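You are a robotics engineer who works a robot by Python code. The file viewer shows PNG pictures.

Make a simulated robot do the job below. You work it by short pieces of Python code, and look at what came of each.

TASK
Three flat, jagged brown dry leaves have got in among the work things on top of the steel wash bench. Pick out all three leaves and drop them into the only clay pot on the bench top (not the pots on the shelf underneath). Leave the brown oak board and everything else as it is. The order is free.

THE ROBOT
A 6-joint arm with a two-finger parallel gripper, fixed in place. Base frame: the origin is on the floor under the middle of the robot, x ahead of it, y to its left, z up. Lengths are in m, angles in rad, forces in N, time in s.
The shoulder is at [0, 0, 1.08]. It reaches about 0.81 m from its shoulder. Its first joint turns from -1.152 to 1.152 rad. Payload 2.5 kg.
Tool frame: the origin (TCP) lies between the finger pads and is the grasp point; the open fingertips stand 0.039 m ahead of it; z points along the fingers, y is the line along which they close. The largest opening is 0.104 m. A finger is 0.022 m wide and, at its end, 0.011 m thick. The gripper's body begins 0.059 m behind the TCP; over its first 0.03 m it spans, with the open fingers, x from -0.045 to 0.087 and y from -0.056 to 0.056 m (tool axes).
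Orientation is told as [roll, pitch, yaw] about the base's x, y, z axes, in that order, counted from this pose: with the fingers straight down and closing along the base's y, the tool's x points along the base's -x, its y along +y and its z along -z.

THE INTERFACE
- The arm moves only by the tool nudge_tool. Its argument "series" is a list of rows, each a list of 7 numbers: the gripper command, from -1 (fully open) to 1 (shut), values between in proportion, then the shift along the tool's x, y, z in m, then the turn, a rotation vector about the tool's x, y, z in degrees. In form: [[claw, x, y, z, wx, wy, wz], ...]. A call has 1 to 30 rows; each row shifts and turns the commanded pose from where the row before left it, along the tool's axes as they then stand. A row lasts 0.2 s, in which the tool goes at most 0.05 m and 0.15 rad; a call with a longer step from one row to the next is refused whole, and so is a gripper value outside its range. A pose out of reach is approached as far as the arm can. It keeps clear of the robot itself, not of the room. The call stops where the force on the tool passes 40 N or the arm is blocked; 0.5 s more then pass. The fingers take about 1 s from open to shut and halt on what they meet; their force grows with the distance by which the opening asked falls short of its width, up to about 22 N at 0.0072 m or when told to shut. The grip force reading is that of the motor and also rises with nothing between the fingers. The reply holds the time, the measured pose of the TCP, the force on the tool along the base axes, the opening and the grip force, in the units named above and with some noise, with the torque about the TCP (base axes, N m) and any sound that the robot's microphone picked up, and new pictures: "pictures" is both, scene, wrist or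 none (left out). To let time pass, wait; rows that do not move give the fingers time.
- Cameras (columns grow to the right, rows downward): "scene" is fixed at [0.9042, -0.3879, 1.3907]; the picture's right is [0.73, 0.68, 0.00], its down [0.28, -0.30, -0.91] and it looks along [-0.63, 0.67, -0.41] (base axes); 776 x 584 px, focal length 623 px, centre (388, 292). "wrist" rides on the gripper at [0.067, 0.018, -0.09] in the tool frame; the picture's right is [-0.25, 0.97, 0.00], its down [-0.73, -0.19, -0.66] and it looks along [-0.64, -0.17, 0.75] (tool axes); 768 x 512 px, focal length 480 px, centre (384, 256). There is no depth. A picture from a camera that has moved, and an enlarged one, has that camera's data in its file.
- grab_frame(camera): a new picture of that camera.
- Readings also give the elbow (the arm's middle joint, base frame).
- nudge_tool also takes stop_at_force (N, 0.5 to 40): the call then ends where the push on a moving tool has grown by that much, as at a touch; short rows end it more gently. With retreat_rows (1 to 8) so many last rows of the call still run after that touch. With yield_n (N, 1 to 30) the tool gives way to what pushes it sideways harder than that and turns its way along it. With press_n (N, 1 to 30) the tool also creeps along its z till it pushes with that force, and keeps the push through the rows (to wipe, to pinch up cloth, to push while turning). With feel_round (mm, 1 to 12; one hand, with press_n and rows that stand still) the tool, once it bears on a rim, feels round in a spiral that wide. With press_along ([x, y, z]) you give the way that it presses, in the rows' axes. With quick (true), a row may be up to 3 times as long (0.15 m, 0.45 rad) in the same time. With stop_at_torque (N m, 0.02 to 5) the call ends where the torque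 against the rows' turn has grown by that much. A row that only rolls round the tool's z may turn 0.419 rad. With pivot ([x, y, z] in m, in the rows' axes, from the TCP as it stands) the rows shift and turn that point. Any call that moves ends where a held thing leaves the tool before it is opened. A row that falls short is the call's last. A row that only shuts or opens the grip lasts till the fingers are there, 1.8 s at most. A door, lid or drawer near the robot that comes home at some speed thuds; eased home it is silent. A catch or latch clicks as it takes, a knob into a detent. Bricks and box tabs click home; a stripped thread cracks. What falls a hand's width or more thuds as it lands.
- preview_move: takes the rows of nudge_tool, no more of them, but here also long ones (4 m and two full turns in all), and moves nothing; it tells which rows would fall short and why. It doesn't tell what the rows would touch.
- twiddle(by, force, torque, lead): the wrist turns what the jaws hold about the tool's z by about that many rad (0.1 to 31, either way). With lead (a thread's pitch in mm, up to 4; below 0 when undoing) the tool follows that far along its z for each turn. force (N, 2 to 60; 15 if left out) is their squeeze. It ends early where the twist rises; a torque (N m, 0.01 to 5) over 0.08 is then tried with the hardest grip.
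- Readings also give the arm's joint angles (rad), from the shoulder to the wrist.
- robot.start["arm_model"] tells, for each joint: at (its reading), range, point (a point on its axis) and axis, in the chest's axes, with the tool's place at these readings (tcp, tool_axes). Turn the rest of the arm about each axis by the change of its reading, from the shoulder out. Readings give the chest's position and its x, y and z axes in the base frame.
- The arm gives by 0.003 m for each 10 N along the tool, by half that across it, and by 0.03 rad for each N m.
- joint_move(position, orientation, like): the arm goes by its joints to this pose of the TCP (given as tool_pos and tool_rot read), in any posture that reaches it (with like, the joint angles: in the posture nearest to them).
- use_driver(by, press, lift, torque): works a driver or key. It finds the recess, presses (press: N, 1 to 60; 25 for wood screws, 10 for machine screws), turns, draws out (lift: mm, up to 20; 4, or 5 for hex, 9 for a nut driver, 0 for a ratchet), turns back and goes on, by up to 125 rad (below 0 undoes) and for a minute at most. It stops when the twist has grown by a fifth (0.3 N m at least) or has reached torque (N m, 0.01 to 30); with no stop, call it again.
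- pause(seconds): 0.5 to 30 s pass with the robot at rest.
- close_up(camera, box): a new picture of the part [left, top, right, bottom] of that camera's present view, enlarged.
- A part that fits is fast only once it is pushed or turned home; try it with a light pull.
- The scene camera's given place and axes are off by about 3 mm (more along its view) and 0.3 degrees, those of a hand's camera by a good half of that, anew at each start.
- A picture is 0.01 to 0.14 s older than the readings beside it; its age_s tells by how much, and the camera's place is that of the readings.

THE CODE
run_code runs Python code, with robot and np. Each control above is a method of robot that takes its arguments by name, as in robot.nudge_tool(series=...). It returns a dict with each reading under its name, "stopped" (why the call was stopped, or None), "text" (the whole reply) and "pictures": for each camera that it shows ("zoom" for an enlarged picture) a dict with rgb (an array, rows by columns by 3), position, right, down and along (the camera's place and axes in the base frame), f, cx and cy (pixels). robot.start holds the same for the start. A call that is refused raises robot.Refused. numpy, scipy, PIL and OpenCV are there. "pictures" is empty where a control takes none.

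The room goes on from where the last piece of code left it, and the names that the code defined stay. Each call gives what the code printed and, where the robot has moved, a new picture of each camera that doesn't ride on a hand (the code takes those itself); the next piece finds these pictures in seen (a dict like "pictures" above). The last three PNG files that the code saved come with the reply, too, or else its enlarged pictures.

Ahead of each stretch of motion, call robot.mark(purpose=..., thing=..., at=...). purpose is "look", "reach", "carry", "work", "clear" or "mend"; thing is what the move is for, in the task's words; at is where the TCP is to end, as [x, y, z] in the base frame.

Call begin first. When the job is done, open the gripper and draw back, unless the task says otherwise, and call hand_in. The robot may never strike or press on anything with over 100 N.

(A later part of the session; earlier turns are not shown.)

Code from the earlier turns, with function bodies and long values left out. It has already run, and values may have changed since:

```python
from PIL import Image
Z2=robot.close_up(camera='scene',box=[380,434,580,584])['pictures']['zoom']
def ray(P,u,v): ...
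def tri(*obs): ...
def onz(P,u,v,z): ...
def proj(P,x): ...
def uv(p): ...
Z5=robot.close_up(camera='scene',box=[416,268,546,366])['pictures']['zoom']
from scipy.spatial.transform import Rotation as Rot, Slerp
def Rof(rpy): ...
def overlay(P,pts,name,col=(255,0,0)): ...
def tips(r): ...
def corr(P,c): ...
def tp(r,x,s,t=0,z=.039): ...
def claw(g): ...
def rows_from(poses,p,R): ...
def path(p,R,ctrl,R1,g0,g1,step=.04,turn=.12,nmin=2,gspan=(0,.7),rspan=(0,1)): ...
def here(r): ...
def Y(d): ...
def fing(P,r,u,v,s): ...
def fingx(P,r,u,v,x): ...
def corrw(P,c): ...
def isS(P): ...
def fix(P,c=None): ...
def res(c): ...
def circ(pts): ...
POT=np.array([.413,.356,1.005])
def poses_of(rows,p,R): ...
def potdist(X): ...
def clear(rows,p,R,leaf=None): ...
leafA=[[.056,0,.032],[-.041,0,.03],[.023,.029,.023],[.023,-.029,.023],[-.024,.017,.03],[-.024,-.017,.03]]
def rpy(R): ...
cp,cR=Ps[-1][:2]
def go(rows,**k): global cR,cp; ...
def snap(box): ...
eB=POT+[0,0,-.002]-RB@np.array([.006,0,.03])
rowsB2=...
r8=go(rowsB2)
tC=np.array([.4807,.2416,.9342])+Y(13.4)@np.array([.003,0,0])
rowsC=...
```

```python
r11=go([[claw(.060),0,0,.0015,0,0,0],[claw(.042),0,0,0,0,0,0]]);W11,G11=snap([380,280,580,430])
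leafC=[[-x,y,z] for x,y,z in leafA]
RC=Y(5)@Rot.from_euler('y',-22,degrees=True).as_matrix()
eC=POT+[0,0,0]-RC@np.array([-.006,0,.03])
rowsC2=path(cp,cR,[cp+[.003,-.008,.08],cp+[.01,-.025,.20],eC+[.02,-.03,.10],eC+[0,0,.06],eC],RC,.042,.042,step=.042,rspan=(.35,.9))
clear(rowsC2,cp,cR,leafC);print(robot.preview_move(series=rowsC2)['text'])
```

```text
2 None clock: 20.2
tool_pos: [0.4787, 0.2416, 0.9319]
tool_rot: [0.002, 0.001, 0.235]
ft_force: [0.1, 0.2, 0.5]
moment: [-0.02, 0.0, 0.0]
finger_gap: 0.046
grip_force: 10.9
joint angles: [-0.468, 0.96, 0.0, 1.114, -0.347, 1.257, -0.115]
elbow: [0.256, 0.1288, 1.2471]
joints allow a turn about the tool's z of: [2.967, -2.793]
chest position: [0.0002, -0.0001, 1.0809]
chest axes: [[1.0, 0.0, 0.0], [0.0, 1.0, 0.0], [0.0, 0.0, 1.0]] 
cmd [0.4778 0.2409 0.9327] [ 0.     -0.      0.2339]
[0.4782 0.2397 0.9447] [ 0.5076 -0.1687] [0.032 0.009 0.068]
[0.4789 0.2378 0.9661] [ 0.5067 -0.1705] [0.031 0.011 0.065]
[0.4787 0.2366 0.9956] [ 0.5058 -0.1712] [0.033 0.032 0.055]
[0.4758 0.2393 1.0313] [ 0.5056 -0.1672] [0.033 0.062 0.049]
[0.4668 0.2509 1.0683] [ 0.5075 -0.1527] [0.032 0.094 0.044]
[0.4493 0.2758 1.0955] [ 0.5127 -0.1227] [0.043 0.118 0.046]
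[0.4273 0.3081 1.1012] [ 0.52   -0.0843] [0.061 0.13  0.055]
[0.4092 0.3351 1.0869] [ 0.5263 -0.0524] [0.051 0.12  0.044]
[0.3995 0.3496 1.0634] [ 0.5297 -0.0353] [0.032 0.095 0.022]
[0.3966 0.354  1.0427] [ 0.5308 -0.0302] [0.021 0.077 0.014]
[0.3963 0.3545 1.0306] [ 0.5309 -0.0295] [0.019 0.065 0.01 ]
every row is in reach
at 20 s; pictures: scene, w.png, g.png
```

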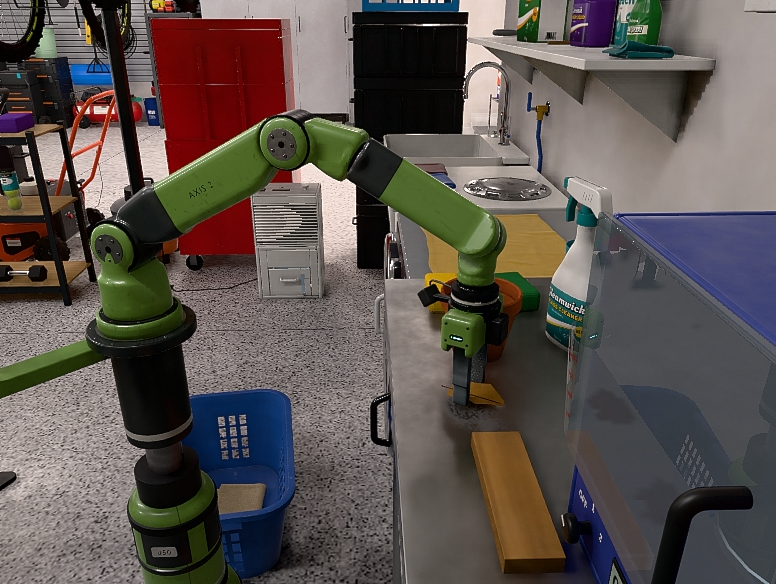

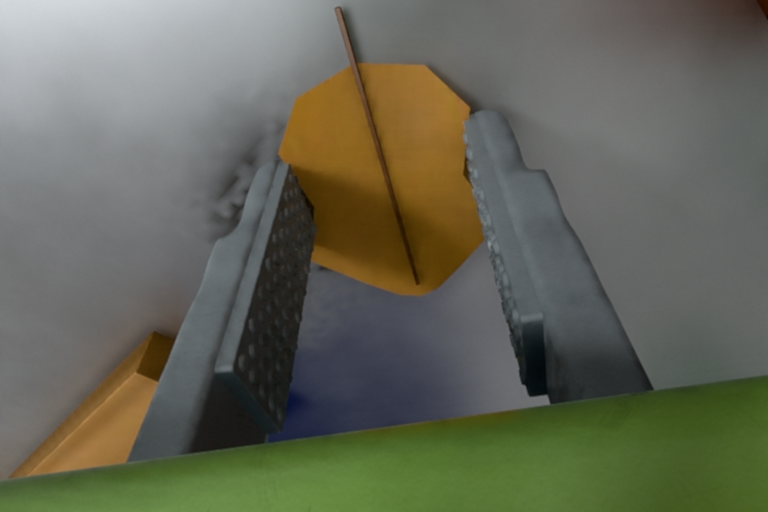

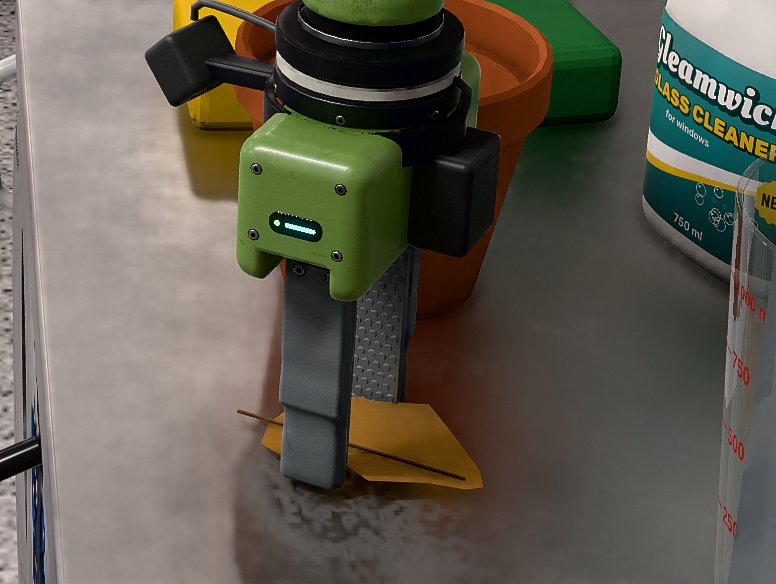

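```python
robot.mark(purpose='carry',thing='dry leaf to the clay pot on the bench top',at=eC.tolist())
r12=go(rowsC2)
Image.fromarray(r12['pictures']['wrist']['rgb']).save('held.png')
if r12['stopped'] is None and r12['grip_force']>4 and np.linalg.norm(np.array(r12['tool_pos'])-eC)<.005:
    robot.mark(purpose='clear',thing='dry leaf, dropped into the clay pot',at=eC.tolist())
    r13=go([[claw(.066),0,0,0,0,0,0]])
W13,G13=snap([390,230,570,365])
```

```text
11 None clock: 22.9
tool_pos: [0.3977, 0.3557, 1.0283]
tool_rot: [0.0, -0.385, 0.081]
ft_force: [1.0, 0.3, -0.6]
moment: [0.0, 0.0, 0.03]
finger_gap: 0.046
grip_force: 10.6
joint angles: [-0.827, 0.651, 0.0, 1.412, -0.609, 0.955, 0.702]
elbow: [0.1499, 0.1621, 1.3255]
joints allow a turn about the tool's z of: [2.269, -3.665]
chest position: [0.0002, -0.0001, 1.0809]
chest axes: [[1.0, 0.0, 0.0], [0.0, 1.0, 0.0], [0.0, 0.0, 1.0]] 
cmd [0.3963 0.3545 1.0306] [-0.     -0.384   0.0873]
1 None clock: 23.7
tool_pos: [0.3977, 0.3557, 1.0279]
tool_rot: [0.0, -0.385, 0.081]
ft_force: [0.4, -0.3, 0.0]
mean force: [-0.18, 0.1, -0.09]
moment: [0.01, -0.03, 0.0]
finger_gap: 0.0668
grip_force: 0.0
joint angles: [-0.827, 0.651, 0.0, 1.412, -0.607, 0.955, 0.702]
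elbow: [0.1499, 0.1621, 1.3255]
joints allow a turn about the tool's z of: [2.269, -3.665]
chest position: [0.0002, -0.0001, 1.0809]
chest axes: [[1.0, 0.0, 0.0], [0.0, 1.0, 0.0], [0.0, 0.0, 1.0]] 
cmd [0.3963 0.3545 1.0306] [-0.     -0.384   0.0873]
at 24 s; pictures: scene, held.png, w.png, g.png
```

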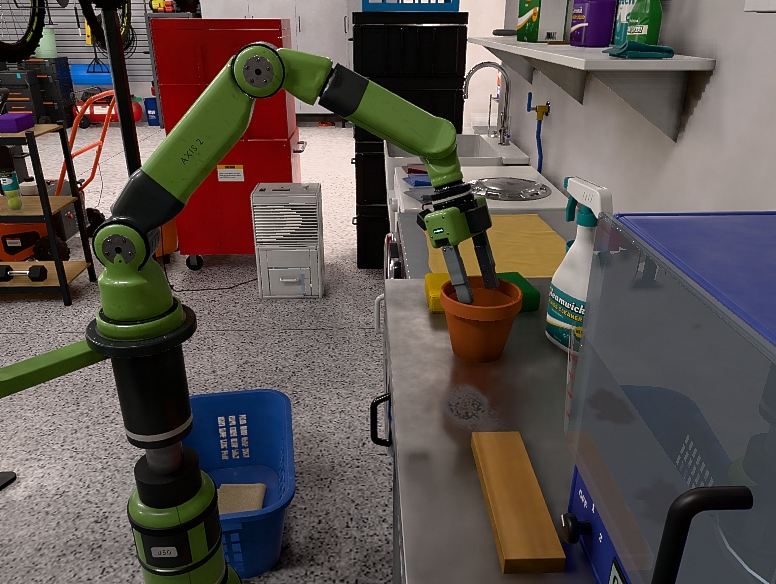

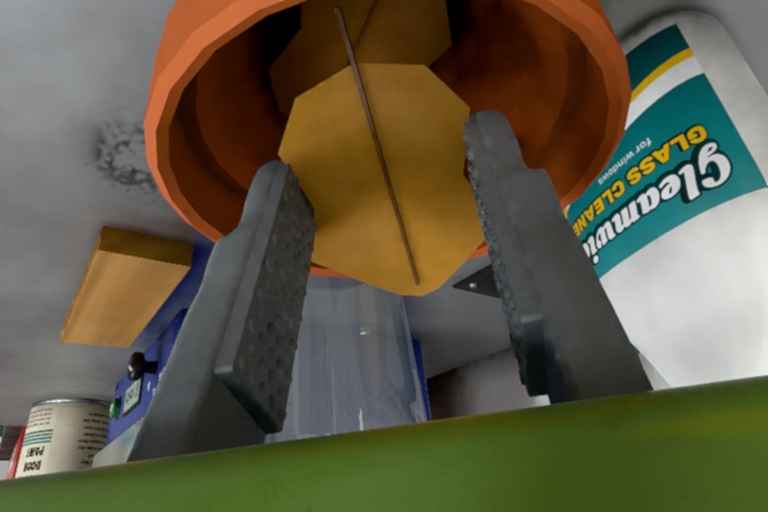

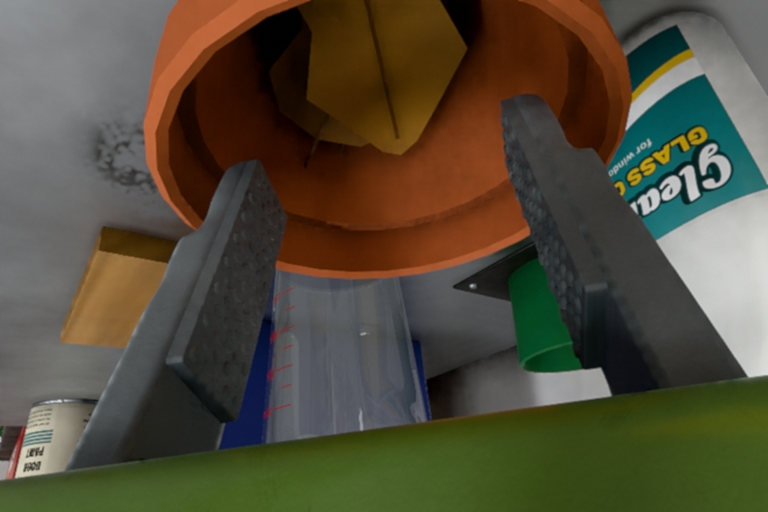

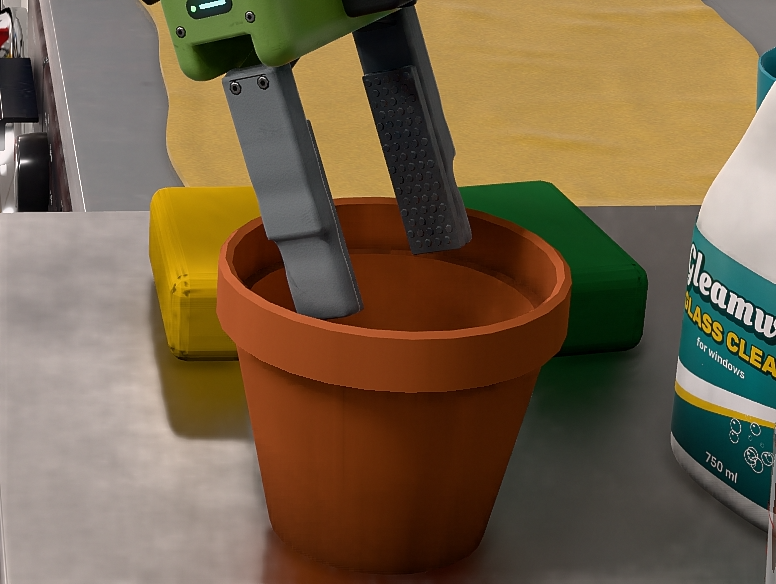

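```python
end=np.array([.35,.32,1.16])
robot.mark(purpose='clear',thing='clay pot with the three leaves',at=end.tolist())
r14=go(path(cp,cR,[cp+[-.01,0,.07],end],cR,.066,.104,step=.04,gspan=(.35,1)))
W14,G14=snap([370,260,776,584])
F=robot.close_up(camera='scene',box=[416,268,546,366])['pictures']['zoom']
F2=robot.close_up(camera='scene',box=[380,434,580,584])['pictures']['zoom']
Image.fromarray(np.vstack([np.hstack([Z5['rgb'],F['rgb']]),np.hstack([Z2['rgb'],F2['rgb']])])).resize((1164,876)).save('cmp.png')
```

```text
6 None clock: 25.3
tool_pos: [0.3517, 0.3197, 1.1583]
tool_rot: [-0.001, -0.384, 0.085]
ft_force: [0.5, 0.7, -0.3]
moment: [-0.02, -0.04, -0.04]
finger_gap: 0.1039
grip_force: 0.1
joint angles: [-0.852, 0.377, 0.0, 1.386, -0.661, 1.312, 0.494]
elbow: [0.0968, 0.11, 1.3767]
joints allow a turn about the tool's z of: [2.443, -3.491]
chest position: [0.0002, -0.0001, 1.0809]
chest axes: [[1.0, 0.0, 0.0], [0.0, 1.0, 0.0], [0.0, 0.0, 1.0]] 
cmd [0.35 0.32 1.16] [-0.     -0.384   0.0873]
at 25 s; pictures: scene, w.png, g.png, cmp.png
```

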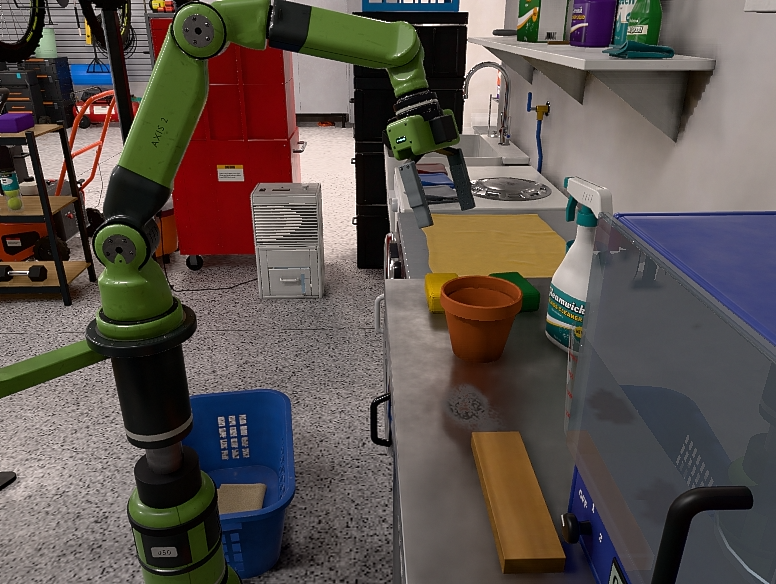

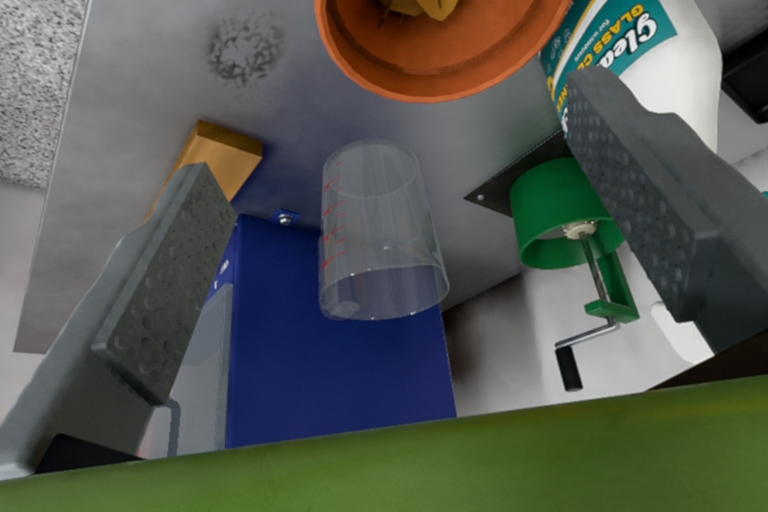

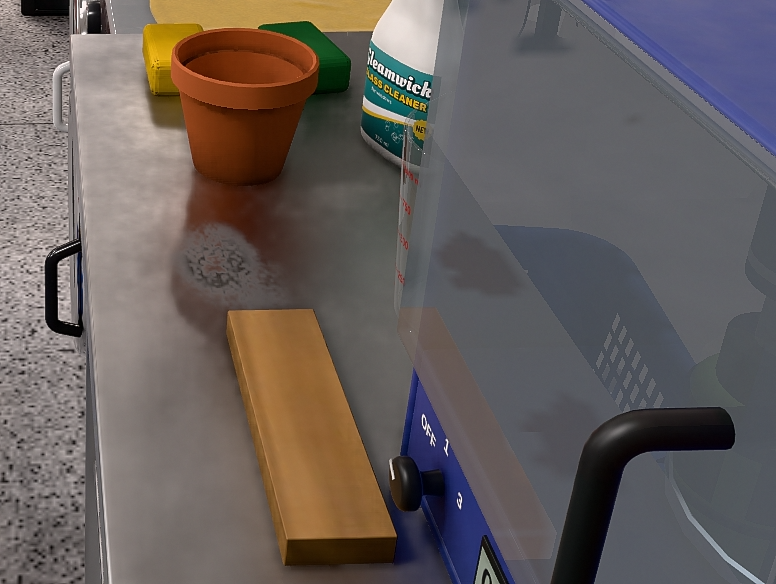

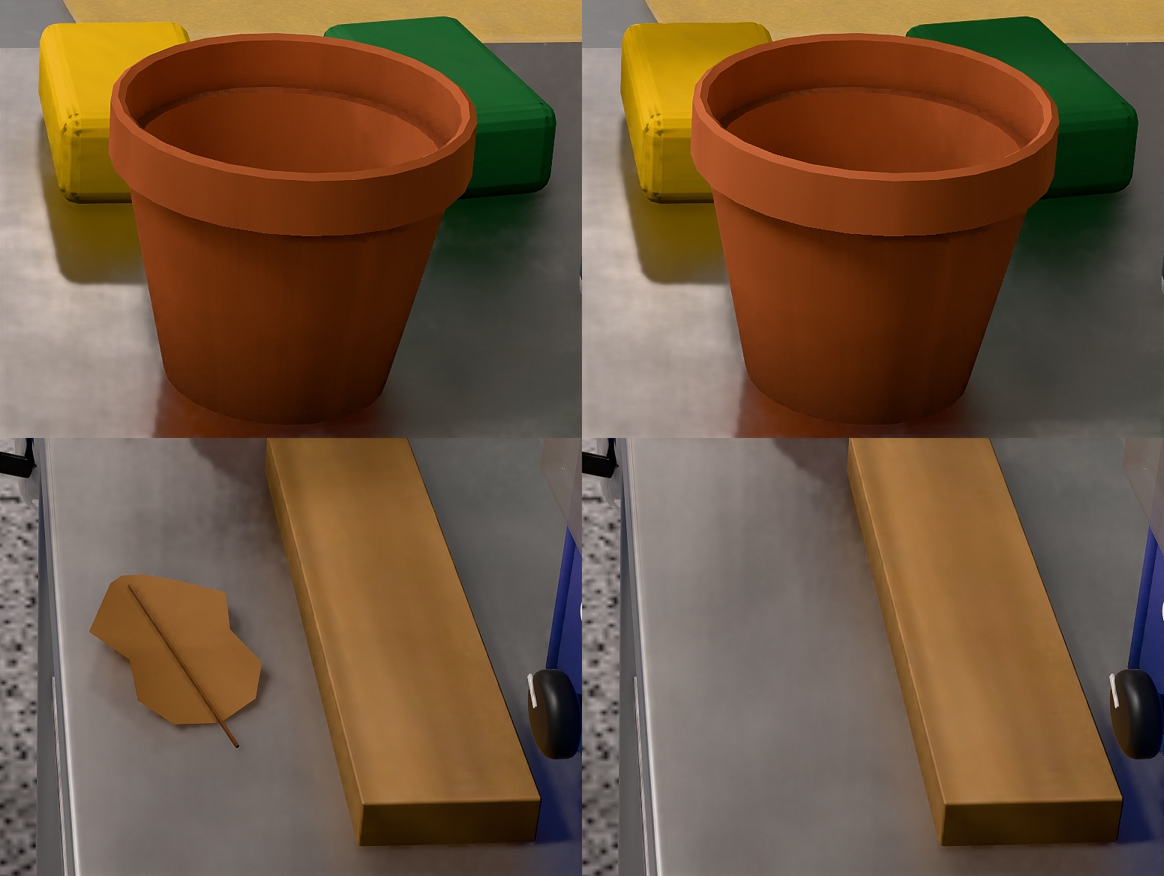

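Request:
hand_in()

```text
Handed in.
```

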